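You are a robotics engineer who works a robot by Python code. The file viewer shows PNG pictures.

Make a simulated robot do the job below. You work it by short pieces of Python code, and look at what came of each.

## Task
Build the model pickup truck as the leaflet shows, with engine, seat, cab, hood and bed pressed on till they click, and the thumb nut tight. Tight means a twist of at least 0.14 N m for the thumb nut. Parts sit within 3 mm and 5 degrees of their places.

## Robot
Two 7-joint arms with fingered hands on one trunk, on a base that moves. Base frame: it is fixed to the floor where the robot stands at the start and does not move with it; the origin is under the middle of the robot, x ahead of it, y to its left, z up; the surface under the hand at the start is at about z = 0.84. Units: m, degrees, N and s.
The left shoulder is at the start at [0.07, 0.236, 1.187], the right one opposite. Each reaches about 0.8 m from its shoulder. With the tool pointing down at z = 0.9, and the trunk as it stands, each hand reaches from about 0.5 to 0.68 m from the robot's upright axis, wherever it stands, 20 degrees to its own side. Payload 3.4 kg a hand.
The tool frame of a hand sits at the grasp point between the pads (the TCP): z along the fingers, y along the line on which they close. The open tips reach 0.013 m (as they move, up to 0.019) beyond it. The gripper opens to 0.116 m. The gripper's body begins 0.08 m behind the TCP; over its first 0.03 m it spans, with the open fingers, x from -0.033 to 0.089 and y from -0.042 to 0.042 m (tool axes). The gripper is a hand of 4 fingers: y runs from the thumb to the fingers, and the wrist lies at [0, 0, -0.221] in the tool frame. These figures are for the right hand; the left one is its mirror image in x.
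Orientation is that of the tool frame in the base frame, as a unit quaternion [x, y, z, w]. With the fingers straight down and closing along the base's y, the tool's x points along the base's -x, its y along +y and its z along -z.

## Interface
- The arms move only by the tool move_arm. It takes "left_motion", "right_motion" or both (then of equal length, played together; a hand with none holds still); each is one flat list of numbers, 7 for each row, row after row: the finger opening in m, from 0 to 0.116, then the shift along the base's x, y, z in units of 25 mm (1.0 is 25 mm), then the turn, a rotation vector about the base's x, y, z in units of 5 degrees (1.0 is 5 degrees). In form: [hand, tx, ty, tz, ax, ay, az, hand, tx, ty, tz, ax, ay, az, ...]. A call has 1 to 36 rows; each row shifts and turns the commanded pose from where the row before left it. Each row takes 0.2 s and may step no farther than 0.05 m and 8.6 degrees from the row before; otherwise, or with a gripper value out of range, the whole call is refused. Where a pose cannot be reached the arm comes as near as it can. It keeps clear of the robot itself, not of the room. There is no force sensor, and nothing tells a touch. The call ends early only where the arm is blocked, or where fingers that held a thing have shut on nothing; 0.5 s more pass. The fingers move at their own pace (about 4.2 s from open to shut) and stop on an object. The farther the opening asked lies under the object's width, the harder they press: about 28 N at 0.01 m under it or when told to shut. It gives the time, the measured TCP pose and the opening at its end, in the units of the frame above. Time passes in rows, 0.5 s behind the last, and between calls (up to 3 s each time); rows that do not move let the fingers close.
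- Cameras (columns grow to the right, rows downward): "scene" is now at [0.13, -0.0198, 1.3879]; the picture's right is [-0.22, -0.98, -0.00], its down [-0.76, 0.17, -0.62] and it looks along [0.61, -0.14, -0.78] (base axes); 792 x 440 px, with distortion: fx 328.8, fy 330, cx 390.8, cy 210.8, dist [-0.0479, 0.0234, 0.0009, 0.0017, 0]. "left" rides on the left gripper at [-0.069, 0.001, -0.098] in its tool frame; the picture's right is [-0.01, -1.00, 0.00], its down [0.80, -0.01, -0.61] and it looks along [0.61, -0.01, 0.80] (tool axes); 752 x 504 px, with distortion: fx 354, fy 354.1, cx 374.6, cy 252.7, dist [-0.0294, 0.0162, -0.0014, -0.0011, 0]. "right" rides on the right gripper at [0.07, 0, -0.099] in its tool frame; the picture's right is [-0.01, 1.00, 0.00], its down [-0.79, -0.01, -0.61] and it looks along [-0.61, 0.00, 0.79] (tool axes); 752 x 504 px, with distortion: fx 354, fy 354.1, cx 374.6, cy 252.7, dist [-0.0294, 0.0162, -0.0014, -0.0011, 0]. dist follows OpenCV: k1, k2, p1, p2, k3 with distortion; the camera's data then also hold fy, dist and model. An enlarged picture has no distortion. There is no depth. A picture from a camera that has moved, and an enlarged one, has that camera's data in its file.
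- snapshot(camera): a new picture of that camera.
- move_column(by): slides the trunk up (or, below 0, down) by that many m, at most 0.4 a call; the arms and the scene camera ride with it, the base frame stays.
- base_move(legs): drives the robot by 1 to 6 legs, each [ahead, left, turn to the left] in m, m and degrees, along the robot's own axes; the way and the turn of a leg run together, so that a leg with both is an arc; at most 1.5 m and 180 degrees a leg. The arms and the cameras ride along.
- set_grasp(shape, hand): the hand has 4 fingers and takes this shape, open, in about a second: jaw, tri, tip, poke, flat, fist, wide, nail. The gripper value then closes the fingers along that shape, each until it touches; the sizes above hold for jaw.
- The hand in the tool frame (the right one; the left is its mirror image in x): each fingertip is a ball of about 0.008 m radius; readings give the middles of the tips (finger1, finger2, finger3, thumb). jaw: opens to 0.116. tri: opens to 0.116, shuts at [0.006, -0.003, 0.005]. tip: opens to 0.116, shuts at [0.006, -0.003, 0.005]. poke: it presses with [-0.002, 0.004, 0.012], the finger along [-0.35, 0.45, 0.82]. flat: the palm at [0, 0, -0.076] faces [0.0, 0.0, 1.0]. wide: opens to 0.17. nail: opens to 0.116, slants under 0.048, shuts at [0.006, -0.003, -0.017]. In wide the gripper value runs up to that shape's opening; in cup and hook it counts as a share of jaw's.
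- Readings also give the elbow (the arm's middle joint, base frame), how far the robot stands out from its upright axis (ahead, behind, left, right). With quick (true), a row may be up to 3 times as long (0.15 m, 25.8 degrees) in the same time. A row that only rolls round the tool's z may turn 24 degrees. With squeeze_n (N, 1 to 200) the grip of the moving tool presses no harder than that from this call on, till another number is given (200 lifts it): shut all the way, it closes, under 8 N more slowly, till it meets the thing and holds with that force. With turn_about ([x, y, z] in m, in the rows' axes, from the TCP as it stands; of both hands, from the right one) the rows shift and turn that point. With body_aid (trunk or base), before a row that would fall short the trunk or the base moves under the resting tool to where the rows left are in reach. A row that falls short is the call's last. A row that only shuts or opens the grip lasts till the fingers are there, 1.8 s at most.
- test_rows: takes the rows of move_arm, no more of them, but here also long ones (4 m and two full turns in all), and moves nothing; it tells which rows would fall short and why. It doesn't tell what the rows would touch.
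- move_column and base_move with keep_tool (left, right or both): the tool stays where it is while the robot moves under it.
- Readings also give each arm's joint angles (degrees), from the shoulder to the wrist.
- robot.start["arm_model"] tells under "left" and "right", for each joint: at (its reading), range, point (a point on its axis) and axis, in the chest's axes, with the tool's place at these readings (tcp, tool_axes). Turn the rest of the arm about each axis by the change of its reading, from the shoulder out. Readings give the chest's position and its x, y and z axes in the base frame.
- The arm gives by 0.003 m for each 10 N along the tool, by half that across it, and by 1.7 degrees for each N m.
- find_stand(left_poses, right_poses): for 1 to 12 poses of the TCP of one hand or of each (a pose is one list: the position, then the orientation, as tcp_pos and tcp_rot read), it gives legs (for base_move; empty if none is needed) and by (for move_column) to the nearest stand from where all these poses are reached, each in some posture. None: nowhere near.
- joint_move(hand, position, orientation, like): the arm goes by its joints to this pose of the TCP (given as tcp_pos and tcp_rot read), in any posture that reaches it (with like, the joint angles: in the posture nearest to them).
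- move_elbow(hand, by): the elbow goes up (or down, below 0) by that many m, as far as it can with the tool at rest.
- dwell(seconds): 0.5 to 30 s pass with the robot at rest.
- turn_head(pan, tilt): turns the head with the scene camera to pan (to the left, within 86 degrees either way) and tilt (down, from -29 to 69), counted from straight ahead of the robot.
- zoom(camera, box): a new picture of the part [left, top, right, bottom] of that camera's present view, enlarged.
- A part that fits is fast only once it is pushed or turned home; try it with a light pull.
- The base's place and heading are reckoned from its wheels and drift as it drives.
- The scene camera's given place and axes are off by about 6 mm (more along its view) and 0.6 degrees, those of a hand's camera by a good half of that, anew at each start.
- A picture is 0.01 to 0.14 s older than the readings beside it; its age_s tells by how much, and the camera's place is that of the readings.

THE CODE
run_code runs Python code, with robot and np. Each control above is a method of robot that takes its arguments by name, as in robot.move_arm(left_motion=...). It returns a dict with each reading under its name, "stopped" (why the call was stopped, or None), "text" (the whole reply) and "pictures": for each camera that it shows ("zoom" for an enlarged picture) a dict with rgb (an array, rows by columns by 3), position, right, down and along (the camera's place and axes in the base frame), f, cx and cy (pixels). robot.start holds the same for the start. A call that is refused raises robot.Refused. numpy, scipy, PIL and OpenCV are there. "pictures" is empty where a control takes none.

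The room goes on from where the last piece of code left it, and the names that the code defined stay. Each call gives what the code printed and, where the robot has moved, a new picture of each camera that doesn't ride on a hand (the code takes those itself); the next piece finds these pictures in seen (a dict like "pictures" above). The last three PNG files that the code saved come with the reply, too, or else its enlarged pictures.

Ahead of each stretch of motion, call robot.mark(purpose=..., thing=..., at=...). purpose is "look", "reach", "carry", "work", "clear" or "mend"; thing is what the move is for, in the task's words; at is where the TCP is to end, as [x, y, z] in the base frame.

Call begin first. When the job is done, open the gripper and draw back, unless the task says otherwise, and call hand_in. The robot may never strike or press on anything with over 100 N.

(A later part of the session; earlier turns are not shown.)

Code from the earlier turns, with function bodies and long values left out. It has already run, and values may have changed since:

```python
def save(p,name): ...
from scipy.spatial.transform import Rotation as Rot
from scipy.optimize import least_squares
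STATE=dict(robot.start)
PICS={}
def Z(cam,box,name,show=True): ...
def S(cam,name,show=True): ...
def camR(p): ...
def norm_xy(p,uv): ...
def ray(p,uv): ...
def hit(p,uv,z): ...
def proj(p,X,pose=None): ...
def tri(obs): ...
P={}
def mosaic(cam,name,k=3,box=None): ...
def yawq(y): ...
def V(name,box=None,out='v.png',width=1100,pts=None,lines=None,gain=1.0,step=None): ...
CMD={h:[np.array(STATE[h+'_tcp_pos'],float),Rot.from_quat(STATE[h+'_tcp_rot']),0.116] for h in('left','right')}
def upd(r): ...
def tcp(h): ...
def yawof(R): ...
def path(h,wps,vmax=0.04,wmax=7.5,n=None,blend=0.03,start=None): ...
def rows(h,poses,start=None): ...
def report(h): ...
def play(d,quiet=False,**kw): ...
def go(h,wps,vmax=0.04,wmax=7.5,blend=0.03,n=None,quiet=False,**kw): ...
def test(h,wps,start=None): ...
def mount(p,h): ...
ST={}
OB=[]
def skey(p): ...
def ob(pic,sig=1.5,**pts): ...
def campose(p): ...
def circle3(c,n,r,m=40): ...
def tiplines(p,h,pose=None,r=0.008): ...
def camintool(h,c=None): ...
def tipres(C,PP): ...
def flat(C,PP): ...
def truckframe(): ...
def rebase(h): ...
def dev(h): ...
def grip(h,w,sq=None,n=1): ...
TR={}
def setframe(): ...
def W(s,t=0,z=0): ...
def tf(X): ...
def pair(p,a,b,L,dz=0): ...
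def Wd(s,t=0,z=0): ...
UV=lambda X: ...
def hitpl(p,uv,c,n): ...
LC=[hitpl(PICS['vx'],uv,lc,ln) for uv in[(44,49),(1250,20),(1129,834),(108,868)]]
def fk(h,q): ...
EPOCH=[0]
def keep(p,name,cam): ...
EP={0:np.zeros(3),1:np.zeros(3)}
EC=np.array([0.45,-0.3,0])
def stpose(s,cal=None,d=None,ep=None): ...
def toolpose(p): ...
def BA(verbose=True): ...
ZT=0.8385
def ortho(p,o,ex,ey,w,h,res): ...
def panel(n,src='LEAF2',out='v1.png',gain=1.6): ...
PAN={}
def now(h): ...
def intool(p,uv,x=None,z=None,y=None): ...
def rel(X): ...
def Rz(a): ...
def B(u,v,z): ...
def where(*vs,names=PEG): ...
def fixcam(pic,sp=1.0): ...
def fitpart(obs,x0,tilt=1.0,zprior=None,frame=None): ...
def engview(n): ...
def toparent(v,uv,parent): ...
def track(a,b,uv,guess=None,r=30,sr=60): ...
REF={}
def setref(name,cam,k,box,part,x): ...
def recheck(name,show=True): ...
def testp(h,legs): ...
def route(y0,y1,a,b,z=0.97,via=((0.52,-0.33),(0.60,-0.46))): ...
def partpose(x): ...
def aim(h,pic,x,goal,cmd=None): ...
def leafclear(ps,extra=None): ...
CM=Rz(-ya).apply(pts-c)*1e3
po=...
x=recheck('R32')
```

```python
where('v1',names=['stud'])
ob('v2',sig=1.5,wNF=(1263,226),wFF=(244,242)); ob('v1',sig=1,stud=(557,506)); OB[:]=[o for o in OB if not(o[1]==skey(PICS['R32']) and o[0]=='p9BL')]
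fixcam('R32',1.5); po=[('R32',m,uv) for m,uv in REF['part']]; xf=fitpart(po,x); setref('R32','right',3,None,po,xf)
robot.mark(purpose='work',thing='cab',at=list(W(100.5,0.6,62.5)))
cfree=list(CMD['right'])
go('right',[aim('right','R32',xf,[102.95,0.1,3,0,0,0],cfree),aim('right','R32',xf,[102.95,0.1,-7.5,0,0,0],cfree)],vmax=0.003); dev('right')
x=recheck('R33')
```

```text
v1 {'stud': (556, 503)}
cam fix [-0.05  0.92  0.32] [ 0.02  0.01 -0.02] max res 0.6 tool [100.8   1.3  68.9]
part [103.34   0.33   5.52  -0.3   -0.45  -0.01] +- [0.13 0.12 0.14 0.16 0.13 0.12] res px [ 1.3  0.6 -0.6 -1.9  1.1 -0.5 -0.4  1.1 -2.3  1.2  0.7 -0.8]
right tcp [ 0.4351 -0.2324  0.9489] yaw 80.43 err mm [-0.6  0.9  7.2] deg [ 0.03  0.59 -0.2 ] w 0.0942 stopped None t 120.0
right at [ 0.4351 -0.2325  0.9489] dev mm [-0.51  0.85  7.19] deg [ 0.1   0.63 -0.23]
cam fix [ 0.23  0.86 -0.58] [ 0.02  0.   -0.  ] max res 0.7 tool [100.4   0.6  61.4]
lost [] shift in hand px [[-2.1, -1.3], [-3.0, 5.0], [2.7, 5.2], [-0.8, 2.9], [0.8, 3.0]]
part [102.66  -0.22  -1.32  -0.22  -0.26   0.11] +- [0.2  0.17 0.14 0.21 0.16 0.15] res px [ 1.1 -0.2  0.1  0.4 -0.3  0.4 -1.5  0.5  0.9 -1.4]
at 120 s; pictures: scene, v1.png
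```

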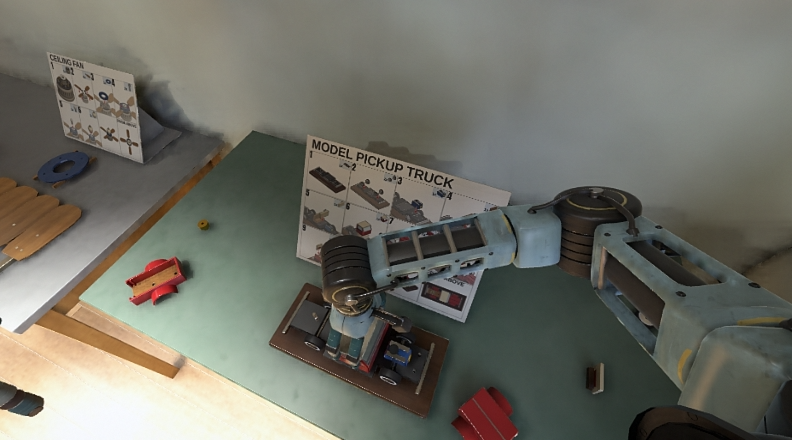

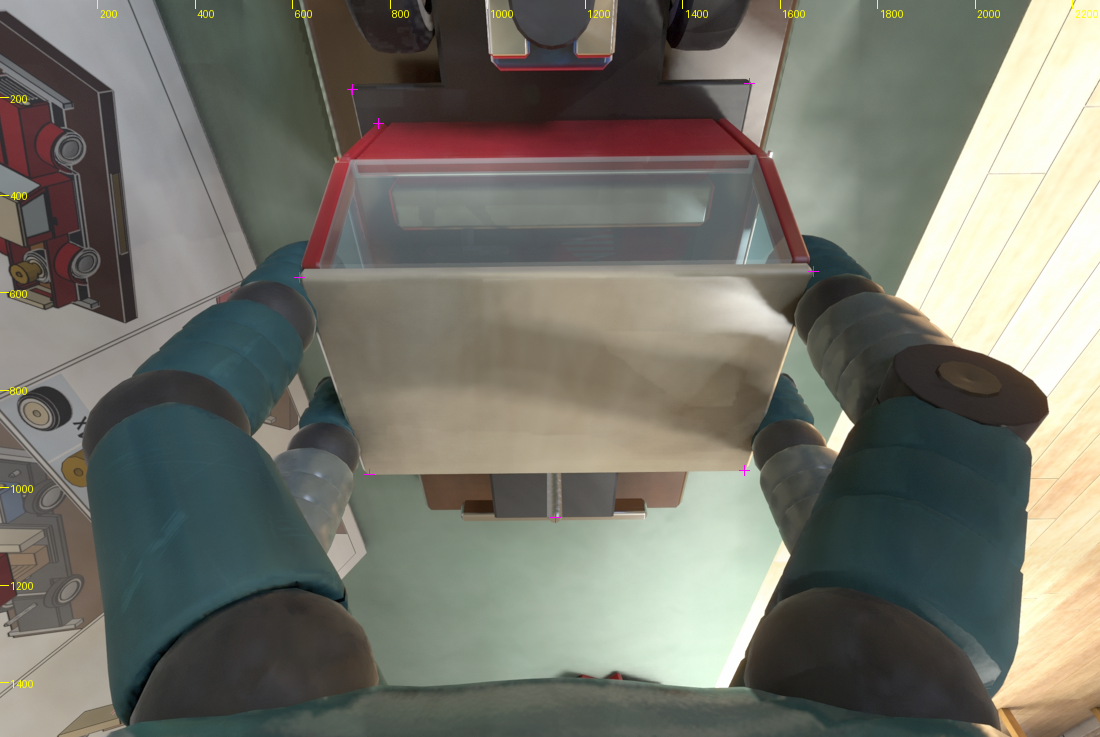

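```python
go('right',[(CMD['right'][0]+[0,0,0.0087],)],vmax=0.004); dev('right')
x=recheck('R34',False)
PAN[7]=panel(7,out='v1.png'); PAN[9]=panel(9,'LEAF',out='v2.png'); PAN[10]=panel(10,'LEAF2',out='v3.png')
print(STATE['text'])
```

```text
right tcp [ 0.4355 -0.2317  0.9501] yaw 80.35 err mm [-0.2  1.6 -0.3] deg [-0.21  0.69 -0.29] w 0.0945 stopped None t 121.1
right at [ 0.4359 -0.2322  0.9494] dev mm [ 0.22  1.14 -1.07] deg [-0.26  0.57 -0.28]
cam fix [-0.84  1.06  0.39] [0.04 0.02 0.02] max res 0.9 tool [100.3   0.5  62.1]
lost [] shift in hand px [[0.3, -0.7], [1.0, 1.1], [-0.7, 1.2], [1.0, -0.8], [-0.5, -1.0]]
part [102.63  -0.22  -1.43  -0.11  -0.38   0.08] +- [0.2  0.17 0.14 0.21 0.16 0.15] res px [ 1.  -0.2  0.1  0.3 -0.3  0.4 -1.5  0.4  0.9 -1.3]
time_s: 121.1
left_tcp_pos: [0.2351, 0.0912, 1.18]
left_tcp_rot: [0.976, -0.219, -0.002, 0.001]
left_gripper_width: 0.1154
left_shape: jaw
left_fingertips: [[-0.019, 0.0657, 0.005], [0.019, 0.0663, 0.0045], [0.019, -0.0659, 0.0048], [-0.0191, -0.0665, 0.0051]]
left_joint angles: [101.2, 104.0, -85.6, 134.6, -81.0, 102.9, 71.2]
left_elbow: [-0.0633, 0.0956, 1.3335]
right_tcp_pos: [0.4355, -0.2317, 0.9501]
right_tcp_rot: [-0.645, 0.764, 0.004, 0.002]
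right_gripper_width: 0.0945
right_shape: jaw
right_fingertips: [[0.0195, 0.055, 0.006], [-0.0196, 0.0545, 0.0056], [-0.019, -0.0539, 0.0046], [0.0183, -0.0535, 0.0052]]
right_joint angles: [62.7, 19.9, -93.8, 105.8, -118.7, 84.2, 122.9]
right_elbow: [0.5318, -0.5225, 1.21]
right joints allow a turn about the tool's z of: [80.0, -300.0]
trunk travel left (down, up): [-0.844, 0.096]
robot x, y, heading: [0.1225, -0.3778, 24.9]
stands out: [0.418, 0.263, 0.574, 0.353]
chest position: [0.126, -0.3765, 1.3369]
chest axes: [[0.9046, 0.4263, -0.0024], [-0.4263, 0.9046, -0.0019], [0.0014, 0.0027, 1.0]]
head pan, tilt: [-12.8, 51.4]
at 121 s; pictures: scene, v1.png, v2.png, v3.png
```

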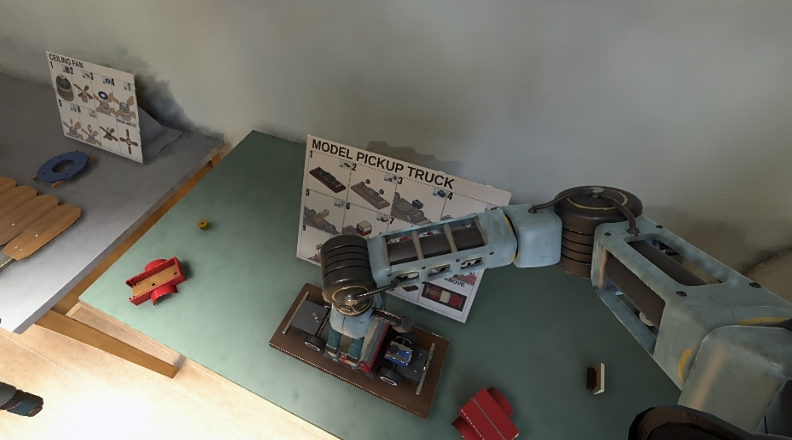

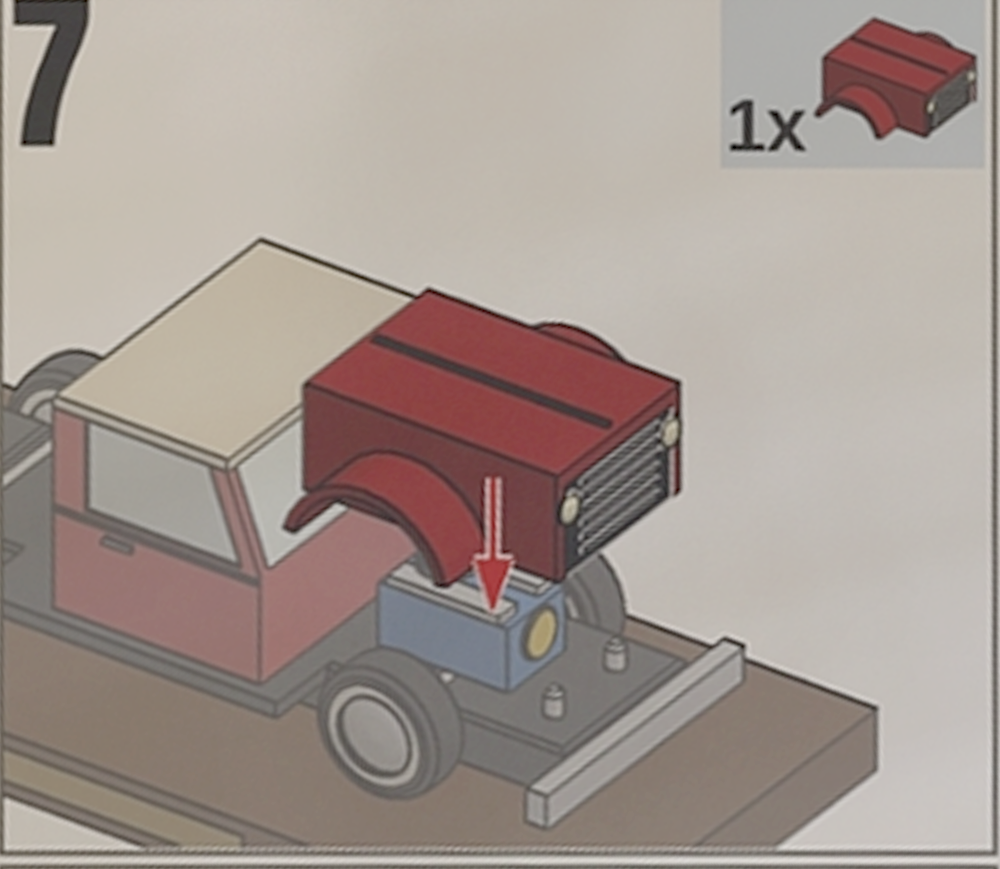

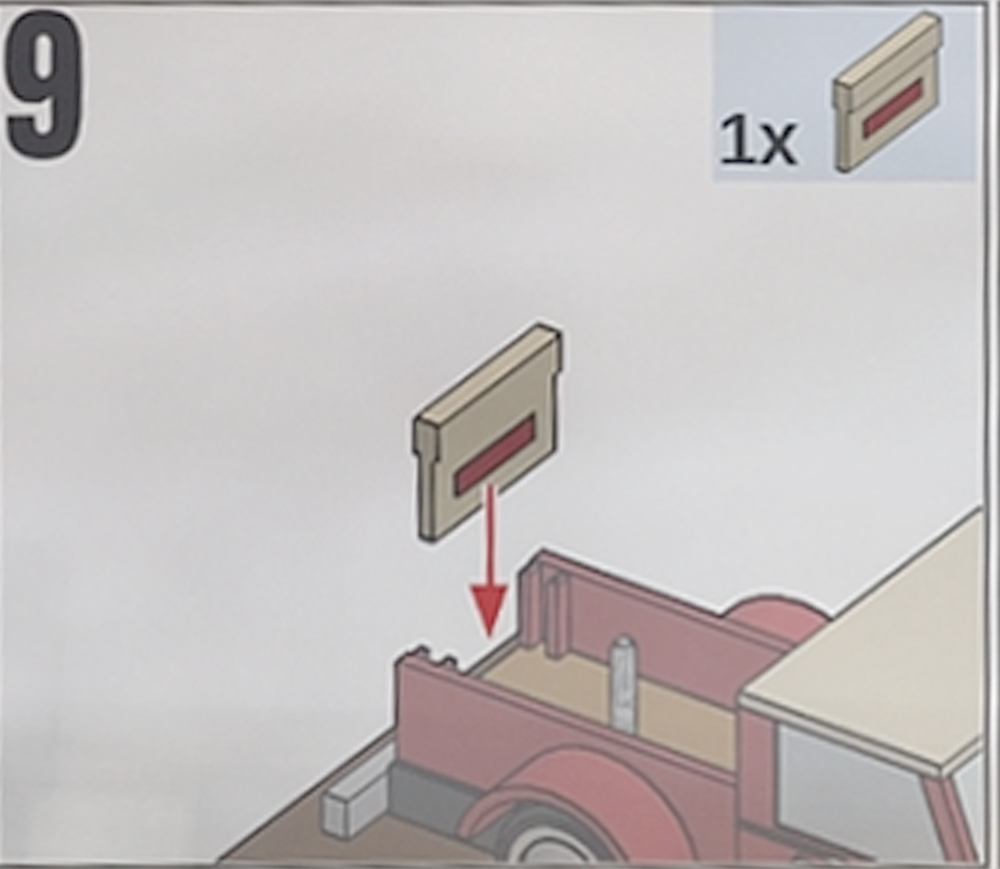

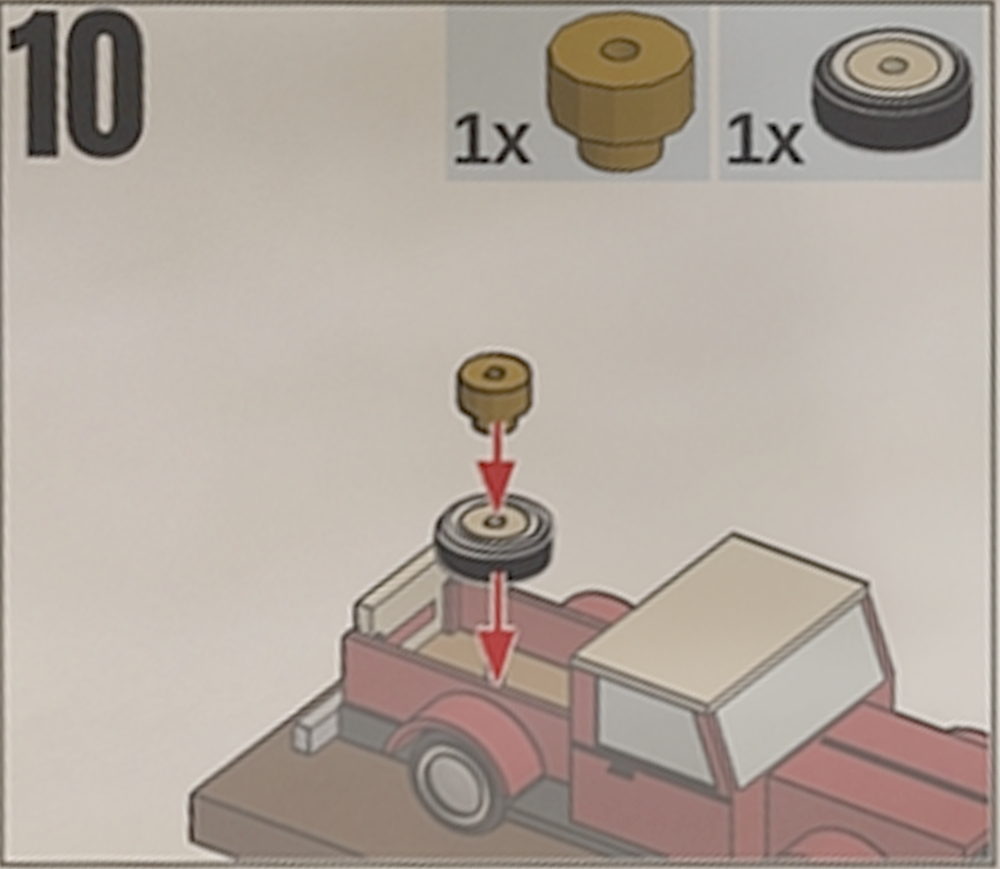

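```python
hc=(P['hsF']+P['hsR'])/2; d=P['hsF']-P['hsR']; hh=np.degrees(np.arctan2(d[1],d[0])); print(hc,hh,np.linalg.norm(d),UV(hc))
hg=hc*[1,1,0]+Rz(hh).apply([-.002,0,ZT+.0355])
c0=CMD['right'][0].copy()
testp('right',[(c0+[0,0,.035],),(hg+[0,0,.07],yawq(hh+180)),(hg,),(hg+[0,0,.09],),(W(180,0,80),yawq(80.4)),(W(180,0,35),)])
bd=P['bh2']-P['bh1']; bh=np.degrees(np.arctan2(bd[1],bd[0])); bg=P['bh1']*[1,1,0]+Rz(bh).apply([.0146,0,ZT+.03]); print(bh,bg,UV(bg))
testp('left',[(bg+[0,0,.07],yawq(bh+180)),(bg,),(bg+[0,0,.12],),(W(14,0,90),yawq(80.4)),(W(14,0,30),)])
V('S1',[580,570,720,690],'v1.png'); V('S6y',[680,980,980,1320],'v2.png',gain=1.4); V('R15',[1980,820,2256,1100],'v3.png',gain=1.4)
```

```text
[ 0.3557 -0.4807  0.8744] -131.28841899775114 0.08033728738153456 [ 0.433 -0.413  0.874]
right hand would fall short: row 2, 3, 4, 5 (row 2: joint 4 at its end (1 is at the shoulder); short by 0.066 m and 8.0 degrees; another posture of the arm reaches the last pose; with body_aid the robot looks for a place from which the rows are in reach)
-41.739431853662566 [0.4662 0.2764 0.8685] [0.412 0.352 0.868]
left hand would fall short: row 1, 2, 3 (row 1: the arm is stretched; short by 0.007 m and 0.0 degrees; another posture of the arm reaches the last pose; with body_aid the robot looks for a place from which the rows are in reach)
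at 121 s; pictures: scene, v1.png, v2.png, v3.png
```

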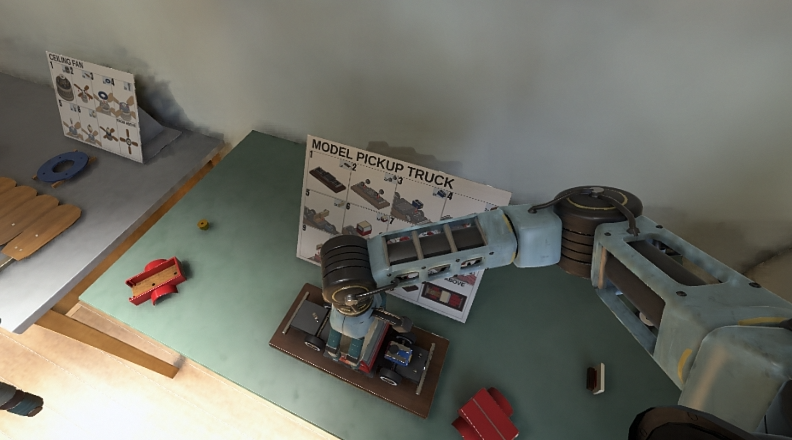

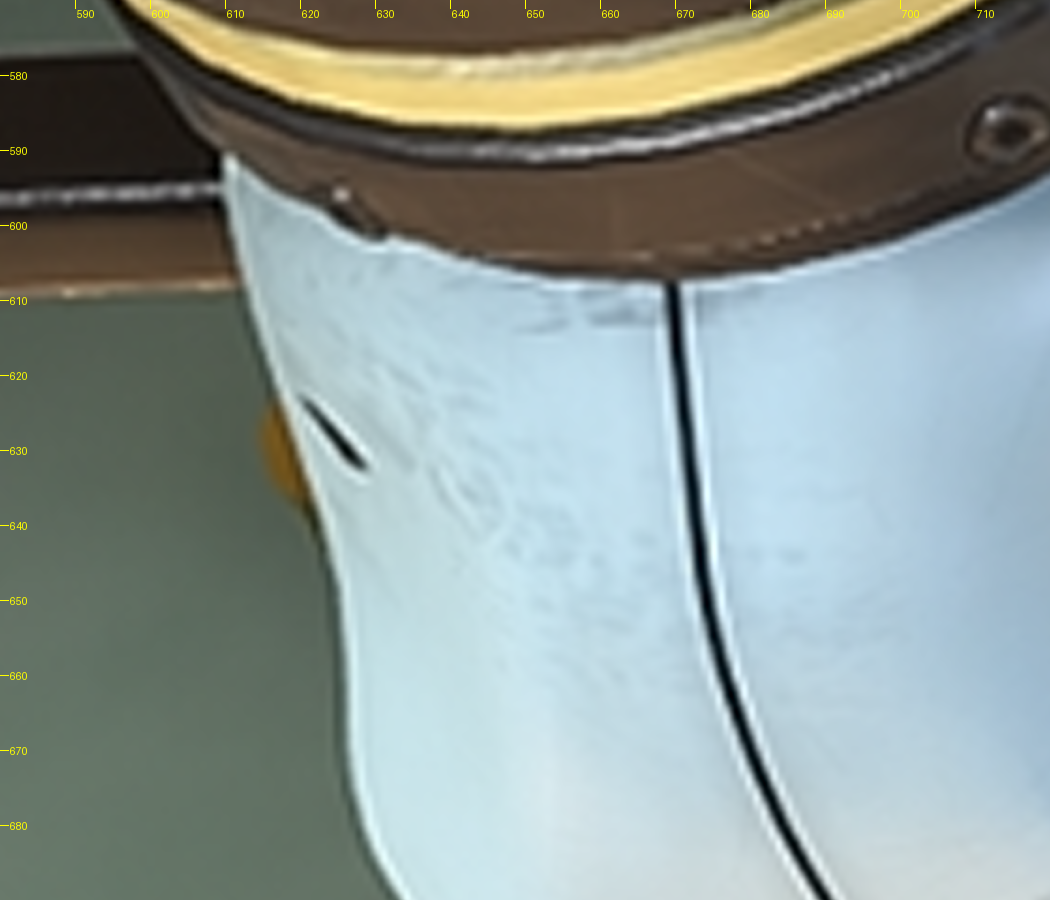

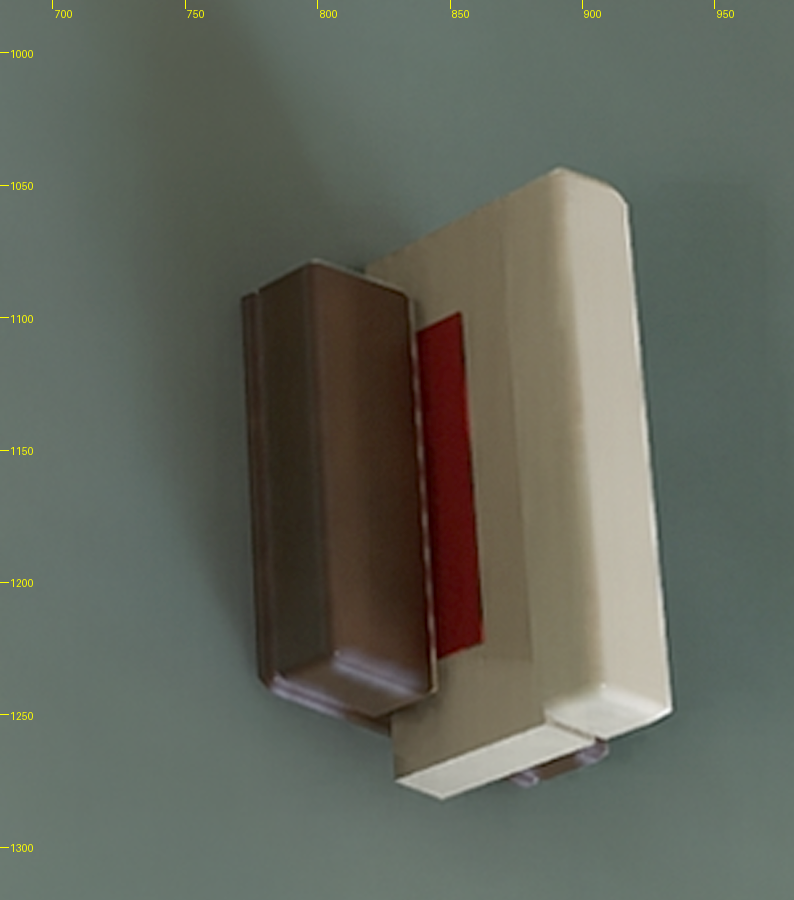

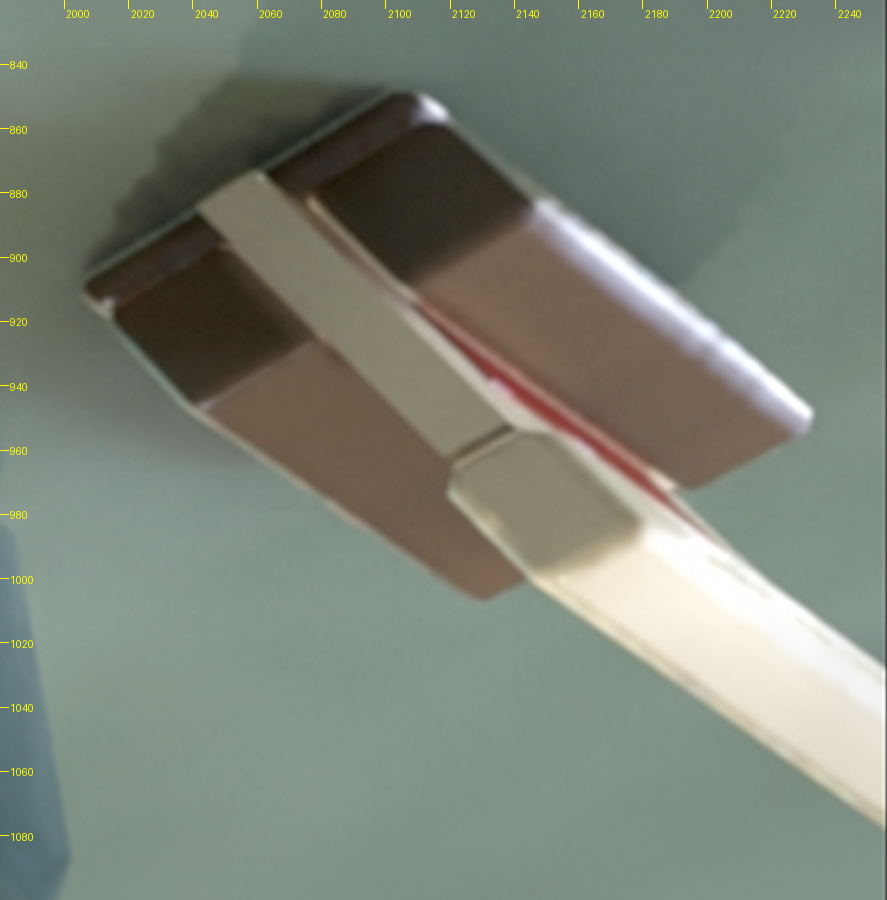

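```python
Z('scene',[150,190,282,263],'z1'); V('S0',[600,590,700,680],'v1.png'); V('S6',[480,510,570,600],'v2.png'); V('R6',[440,40,800,380],'v3.png',gain=1.4)
tl=hit(PICS['S6y'],(907,1150),ZT+.038); sp=hit(PICS['R6'],(607,212),ZT+.016); print(UV(tl),UV(sp))
RP=[(0.433,-0.413,0.874),(0.433,-0.413,0.955),(0.468,-0.235,.92),(0.468,-0.235,.965),tuple(UV(tl)),(0.468,-0.014,.93),tuple(UV(sp)),(0.468,-0.16,1.0),(0.52,-0.35,1.0)]
LPs=[(0.412,0.352,.868),(0.468,-0.068,.92),(0.468,-0.068,.97),(0.58,0.36,.858),(0.46,0.1,.97)]
best=[]
for u in np.arange(0.0,0.28,0.01):
  for v in np.arange(-0.35,0,0.01):
    for hd in range(-15,25,5):
      for zs in(1.187,1.237,1.287,1.337):
        R=Rz(-hd).as_matrix(); m=[]
        for sg_,L in((-1,RP),(1,LPs)):
            X=(np.array(L)-[u,v,0])@R.T; dd=np.linalg.norm(X+[0,0,.221]-[.07,sg_*.236,zs],axis=1)
            m+=[0.575-dd.max(),dd.min()-0.25,X[:,0].min()-0.23,(X[:,1]*sg_).min()+0.2]
        best.append((round(min(m),3),round(u,2),round(v,2),hd,zs,np.round(m,3)))
for zs in(1.187,1.237,1.287,1.337):
    for b in sorted([b for b in best if b[4]==zs],key=lambda b:-b[0])[:3]: print(b)
```

```text
[ 0.577 -0.591  0.876] [ 0.747 -0.69   0.854]
(np.float64(-0.015), np.float64(0.12), np.float64(-0.26), 5, 1.187, array([-0.009, -0.014,  0.068, -0.015,  0.006,  0.053,  0.114,  0.361]))
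(np.float64(-0.017), np.float64(0.12), np.float64(-0.25), 5, 1.187, array([-0.012, -0.017,  0.068, -0.005,  0.012,  0.055,  0.113,  0.351]))
(np.float64(-0.018), np.float64(0.11), np.float64(-0.26), 5, 1.187, array([-0.018, -0.005,  0.078, -0.014, -0.001,  0.063,  0.124,  0.36 ]))
(np.float64(-0.016), np.float64(0.13), np.float64(-0.26), 5, 1.237, array([-0.012, -0.016,  0.059, -0.016,  0.001,  0.047,  0.104,  0.362]))
(np.float64(-0.019), np.float64(0.13), np.float64(-0.25), 5, 1.237, array([-0.015, -0.019,  0.058, -0.006,  0.008,  0.048,  0.103,  0.352]))
(np.float64(-0.021), np.float64(0.11), np.float64(-0.25), 10, 1.237, array([-0.019, -0.021,  0.06 ,  0.03 , -0.02 ,  0.089,  0.154,  0.317]))
(np.float64(-0.017), np.float64(0.15), np.float64(-0.26), 5, 1.287, array([-0.01 , -0.015,  0.039, -0.017, -0.001,  0.04 ,  0.084,  0.364]))
(np.float64(-0.018), np.float64(0.15), np.float64(-0.25), 5, 1.287, array([-0.013, -0.018,  0.038, -0.007,  0.006,  0.042,  0.083,  0.354]))
(np.float64(-0.019), np.float64(0.14), np.float64(-0.26), 5, 1.287, array([-0.019, -0.007,  0.049, -0.016, -0.008,  0.049,  0.094,  0.363]))
(np.float64(-0.012), np.float64(0.18), np.float64(-0.25), 5, 1.337, array([-0.008, -0.012,  0.008, -0.01 ,  0.004,  0.036,  0.054,  0.356]))
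(np.float64(-0.014), np.float64(0.18), np.float64(-0.24), 5, 1.337, array([-0.012, -0.014,  0.007, -0.   ,  0.011,  0.038,  0.053,  0.346]))
(np.float64(-0.016), np.float64(0.16), np.float64(-0.24), 10, 1.337, array([-0.016, -0.016,  0.009,  0.031, -0.014,  0.073,  0.103,  0.316]))
at 121 s; pictures: v1.png, v2.png, v3.png
```

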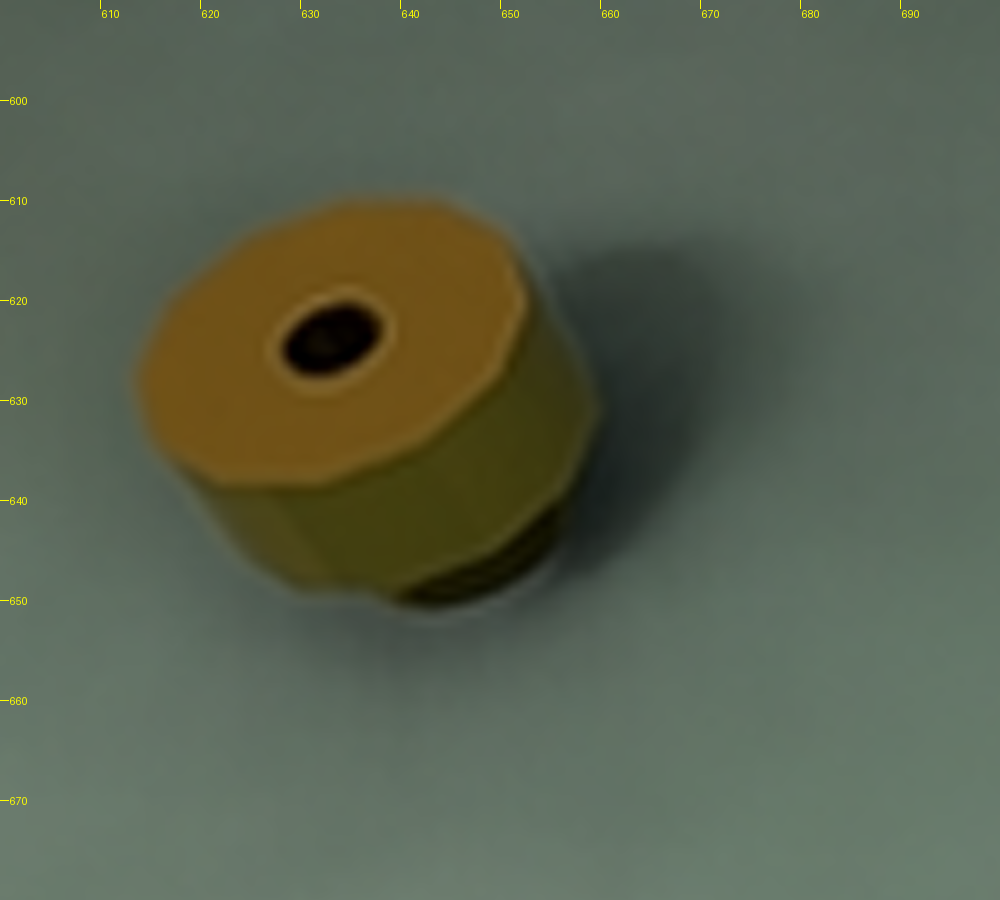

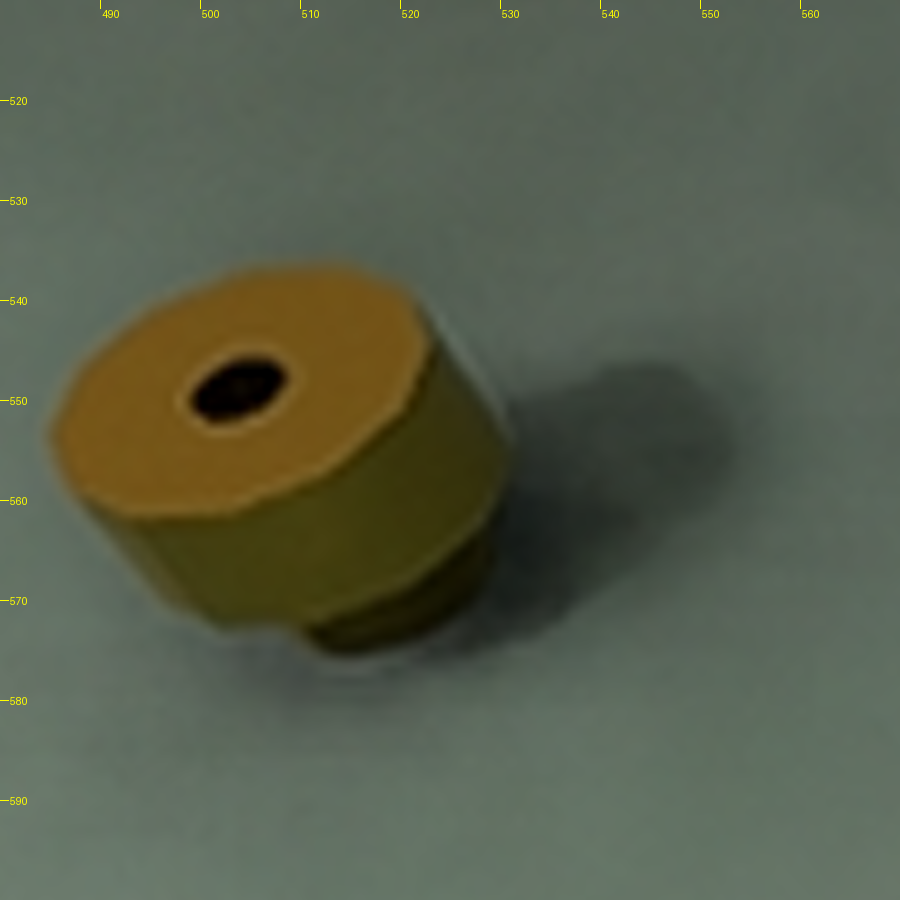

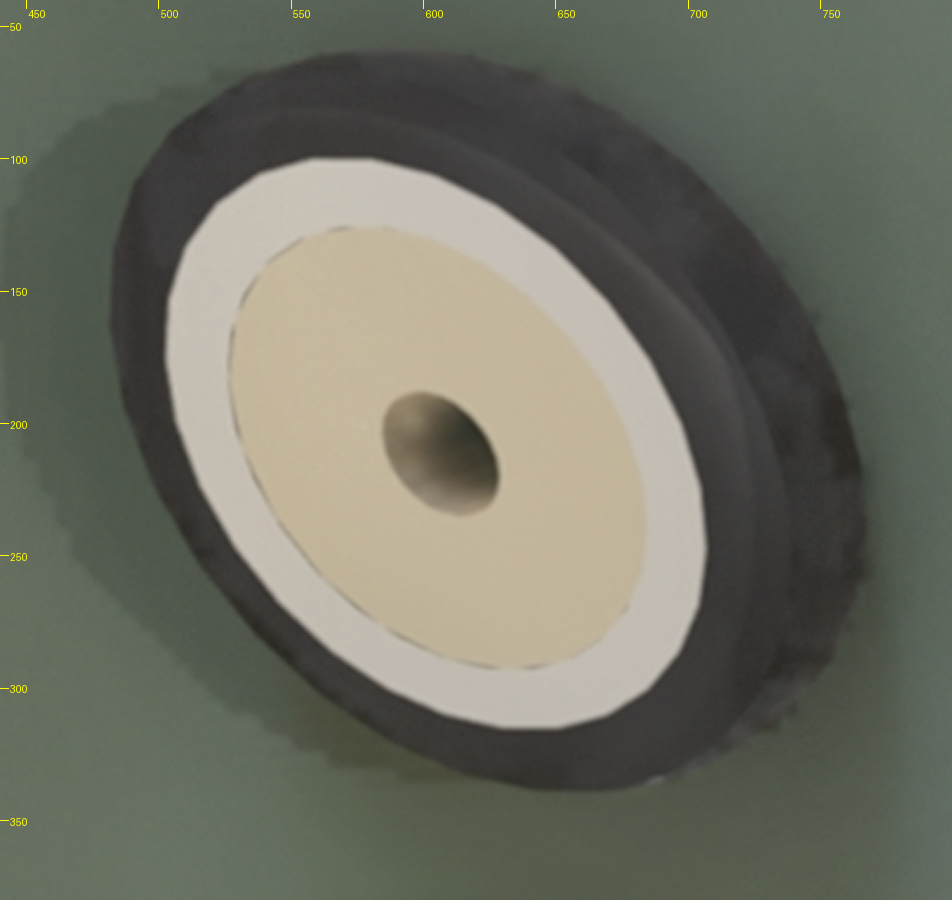

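```python
ob('v1',sig=3,nut=(332,340)); ob('v2',sig=3,nut=(239,390)); ob('v3',sig=2,spare=(441,453))
def tripoint(n):
    A=np.zeros((3,3));b=np.zeros(3);L=[]
    for o in OB:
        if o[0]==n:
            c,R=stpose(ST[o[1]]); d=R@[o[2],o[3],1]; d/=np.linalg.norm(d); M=np.eye(3)-np.outer(d,d); A+=M;b+=M@c; L.append((c,M))
    P[n]=np.linalg.solve(A,b); print(n,P[n],UV(P[n]),[round(np.linalg.norm(M@(P[n]-c))*1e3,2) for c,M in L])
tripoint('nut');tripoint('spare')
def search(RP,LPs):
    best=[]
    for u in np.arange(0.0,0.28,0.01):
      for v in np.arange(-0.35,0,0.01):
        for hd in range(-15,40,5):
            zs=1.337; R=Rz(-hd).as_matrix(); m=[]
            for sg_,L in((-1,RP),(1,LPs)):
                X=(np.array(L)-[u,v,0])@R.T; dd=np.linalg.norm(X+[0,0,.221]-[.07,sg_*.236,zs],axis=1)
                m+=[0.575-dd.max(),dd.min()-0.25,X[:,0].min()-0.23,(X[:,1]*sg_).min()+0.17]
            best.append((round(min(m),3),round(u,2),round(v,2),hd,np.round(m,3)))
    for b in sorted(best,key=lambda b:-b[0])[:4]: print([float(a) for a in b[:4]],b[4])
search([RP[i] for i in(0,1,2,3,4,5,7,8)],[LPs[i] for i in(0,1,2,4)])
search([RP[6],RP[7],(0.468,-0.053,0.92),(0.56,-0.36,0.98)],[LPs[i] for i in(1,2,3,4)])
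```

```text
nut [0.6302 0.2598 0.8599] [0.576 0.364 0.86 ] [np.float64(0.62), np.float64(0.41), np.float64(0.57)]
spare [ 0.6183 -0.8078  0.855 ] [ 0.747 -0.69   0.855] [np.float64(0.71), np.float64(0.71)]
[0.059, 0.06, -0.17, 10.0] [0.06  0.059 0.095 0.087 0.082 0.15  0.19  0.2  ]
[0.058, 0.06, -0.16, 10.0] [0.058 0.06  0.093 0.097 0.087 0.15  0.188 0.19 ]
[0.058, 0.08, -0.16, 5.0] [0.061 0.059 0.1   0.058 0.112 0.112 0.145 0.228]
[0.057, 0.08, -0.15, 5.0] [0.057 0.06  0.099 0.068 0.117 0.112 0.144 0.218]
[0.024, 0.22, -0.24, 10.0] [0.032 0.035 0.028 0.029 0.024 0.024 0.044 0.296]
[0.021, 0.22, -0.23, 10.0] [0.027 0.032 0.026 0.039 0.031 0.021 0.042 0.286]
[0.02, 0.21, -0.23, 10.0] [0.02  0.04  0.036 0.04  0.025 0.029 0.052 0.285]
[0.018, 0.21, -0.24, 10.0] [0.024 0.044 0.038 0.031 0.018 0.032 0.054 0.295]
at 121 s; pictures: none, as the robot has not moved
```

```python
robot.mark(purpose='clear',thing='cab',at=list(CMD['right'][0]+[0,0,.045]))
grip('right',0.112)
go('right',[(CMD['right'][0]+[0,0,.045],)],vmax=0.025)
robot.mark(purpose='reach',thing='hood',at=list(hg))
r=upd(robot.base_move(legs=[[-0.042,0.205,-25]])); EPOCH[0]=2; EP[2]=np.zeros(3)
print(r['stopped'],r['robot x, y, heading']); rebase('right'); rebase('left')
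mosaic('scene','S11',3); V('S11',[500,550,1700,1150],'v1.png',width=1500,gain=1.2); mosaic('left','L7',3); V('L7',None,'v2.png')
where('v1','v2',names=['stud','bed','hoodN','hoodF','wNF','wNR','hsF','hsR','p12BR','p9BL','p11BL','bh1','bh2','nut'])
```

```text
right tcp [ 0.4364 -0.2325  0.9537] yaw 80.35 err mm [0.7 0.8 3.3] deg [-0.05  0.67 -0.29] w 0.1142 stopped None t 122.2
[[0.0195, 0.0646, 0.0046], [-0.0192, 0.0654, 0.0047], [-0.0189, -0.0645, 0.0047], [0.0184, -0.0636, 0.0046]]
right tcp [ 0.4353 -0.2316  0.9963] yaw 80.35 err mm [-0.4  1.7  0.9] deg [-0.05  0.67 -0.29] w 0.1122 stopped None t 123.6
None [0.0392, -0.1938, 0.1]
right rebase by [-51.35  39.31   0.8 ] [  0.13   0.72 -25.51]
left rebase by [105.45  94.6    2.51] [  0.29   0.08 -25.45]
v1 {'stud': (591, 463), 'bed': (692, 477), 'hoodN': (999, 488), 'hoodF': (991, 435), 'wNF': (877, 575), 'wNR': (680, 586), 'hsF': (1345, 564), 'hsR': (1199, 492), 'p12BR': (1051, 289), 'p9BL': (413, 316), 'p11BL': (734, 303)}
v2 {'stud': (431, 460), 'bed': (404, 463), 'hoodN': (306, 517), 'hoodF': (327, 529), 'wNF': (313, 471), 'wNR': (370, 428), 'hsF': (205, 544), 'hsR': (262, 539), 'p12BR': (380, 555), 'p9BL': (606, 424), 'p11BL': (480, 497), 'bh1': (749, 98), 'bh2': (744, 165), 'nut': (850, 267)}
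at 125 s; pictures: scene, v1.png, v2.png
```

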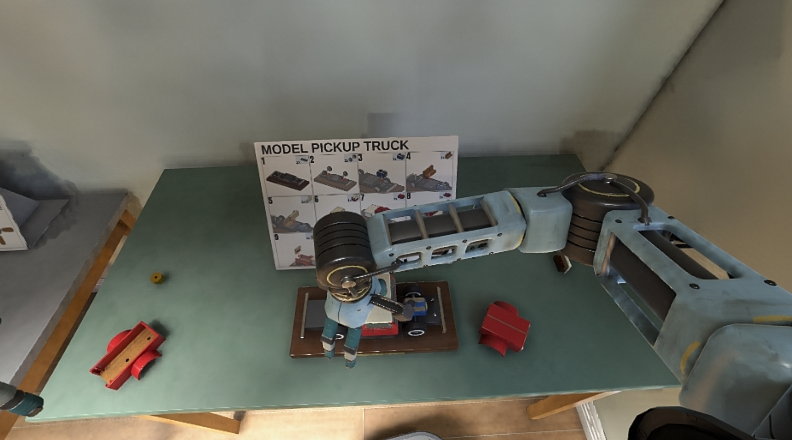

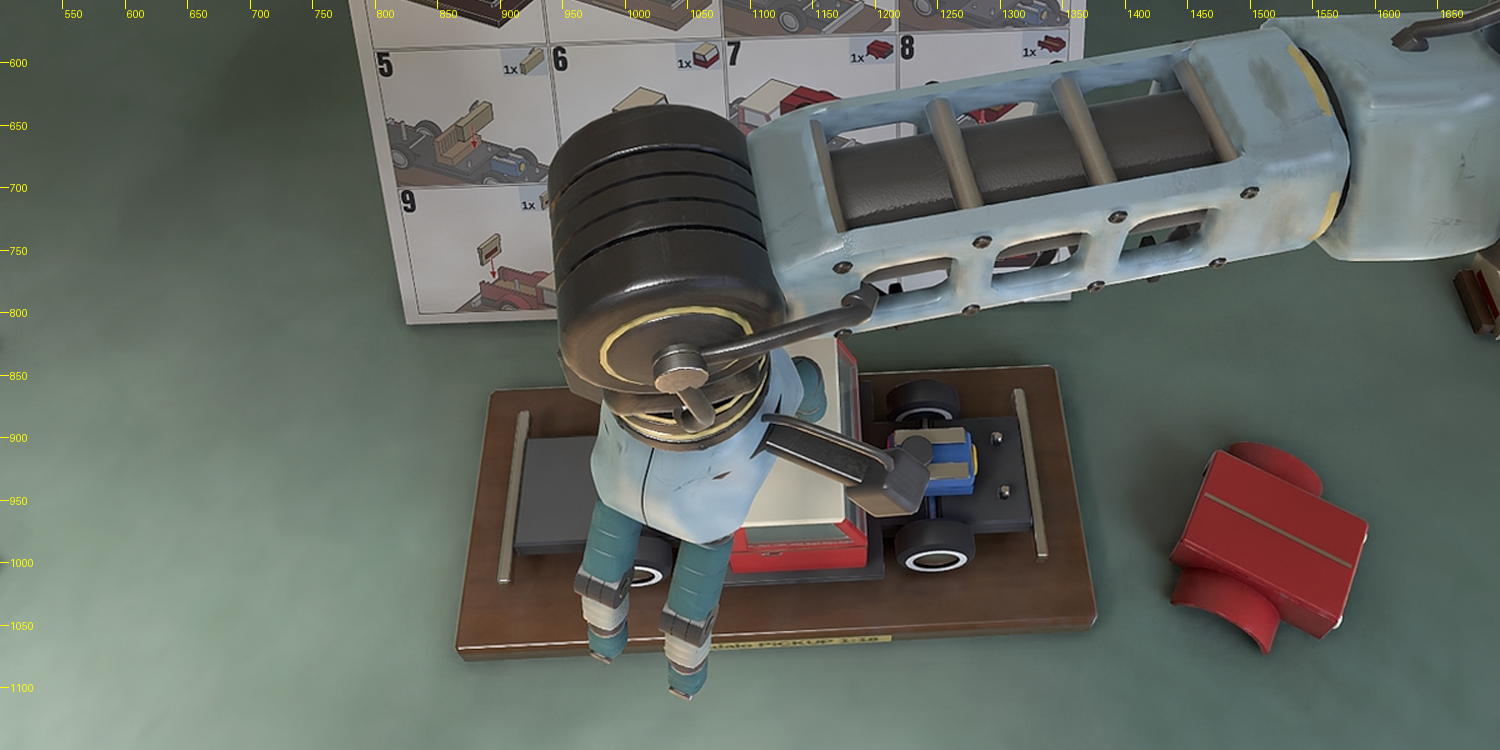

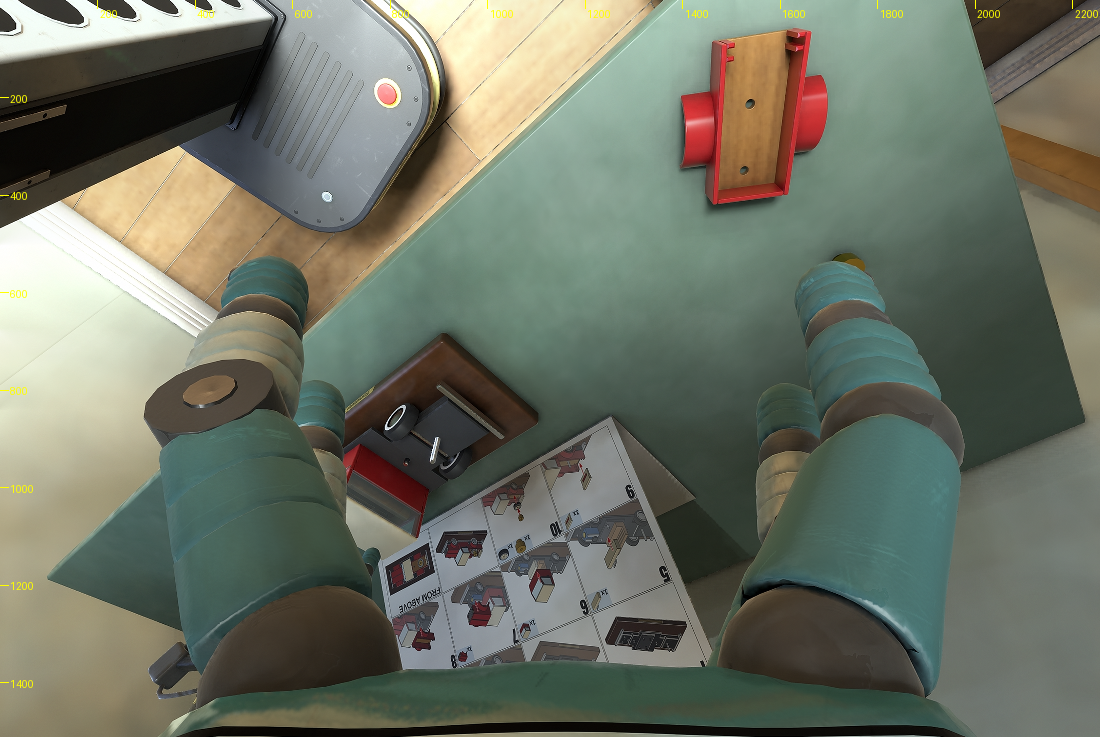

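```python
ob('v1',sig=1,hoodN=(1005,489),hoodF=(997,436),hsF=(1351,567),hsR=(1205,494),p9BL=(418,313),p9TL=(397,191))
ob('v2',sig=1,bh1=(750,103.5),bh2=(744,170),stud=(432,461),p9BL=(606,427))
def register():
    e=EPOCH[0]; o_=[o for o in OB if ST[o[1]]['epoch']==e and o[0] in P]
    def f(x):
        r=[]
        for o in o_:
            c,R=stpose(ST[o[1]]); X=EC+Rot.from_rotvec([0,0,x[2]]).apply(P[o[0]]-EC)+[x[0],x[1],0]; v=(X-c)@R; r+=list((v[:2]/v[2]-o[2:4])*v[2]*1e3)
        return np.array(r)
    s=least_squares(f,np.zeros(3)); x=s.x; print('shift',x*[1e3,1e3,57.3],'res mm',s.fun.round(1))
    E=Rot.from_rotvec([0,0,x[2]]); T=lambda X:EC+E.apply(X-EC)+[x[0],x[1],0]
    for k in P: P[k]=T(P[k])
    for i in range(4): LC[i]=T(LC[i])
    TR['o']=T(TR['o']); TR['yaw']+=np.degrees(x[2])
    for k in EP:
        if k!=e: EP[k]=np.r_[E.apply([EP[k][0],EP[k][1],0])[:2]+x[:2],EP[k][2]+x[2]]
    print(TR)
register()
hc=(P['hsF']+P['hsR'])/2; d=P['hsF']-P['hsR']; hh=np.degrees(np.arctan2(d[1],d[0])); hg=hc*[1,1,0]+Rz(hh).apply([-.003,0,ZT+.0355])
c0=CMD['right'][0].copy()
robot.mark(purpose='reach',thing='hood',at=list(hg))
go('right',[([0.372,-0.33,0.995],yawq(52),0.08),(hg+[0,0,.075],yawq(hh+180)),(hg+[0,0,.04],)],vmax=0.035,blend=0.04); dev('right')
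mosaic('right','R35',4,[200,0,560,300]); V('R35',None,'v1.png',gain=1.2); where('v1',names=['hsF','hsR'])
mosaic('scene','S12',6,[280,255,470,365]); V('S12',None,'v2.png',gain=1.2)
```

```text
shift [-0.3537 -2.2723 -0.3484] res mm [-1.1  0.  -0.5 -0.2 -0.6 -0.1 -0.9  0.1  0.4  0.7 -0.4 -0.5 -0.1  0.6 -0.1  0.4 -1.5  1.4 -1.1 -0.5]
{'o': array([ 0.4522, -0.1348,  0.887 ]), 'yaw': np.float64(-99.90124848783829)}
right tcp [ 0.3553 -0.4768  0.9136] yaw 48.26 err mm [-1.   3.3 -0.4] deg [ 0.21  0.09 -0.1 ] w 0.0793 stopped None t 128.4
right at [ 0.355  -0.4773  0.9138] dev mm [-1.3   2.8  -0.18] deg [ 0.   0.2 -0.1]
v1 {'hsF': (503, 233), 'hsR': (516, 770)}
at 128 s; pictures: scene, v1.png, v2.png
```

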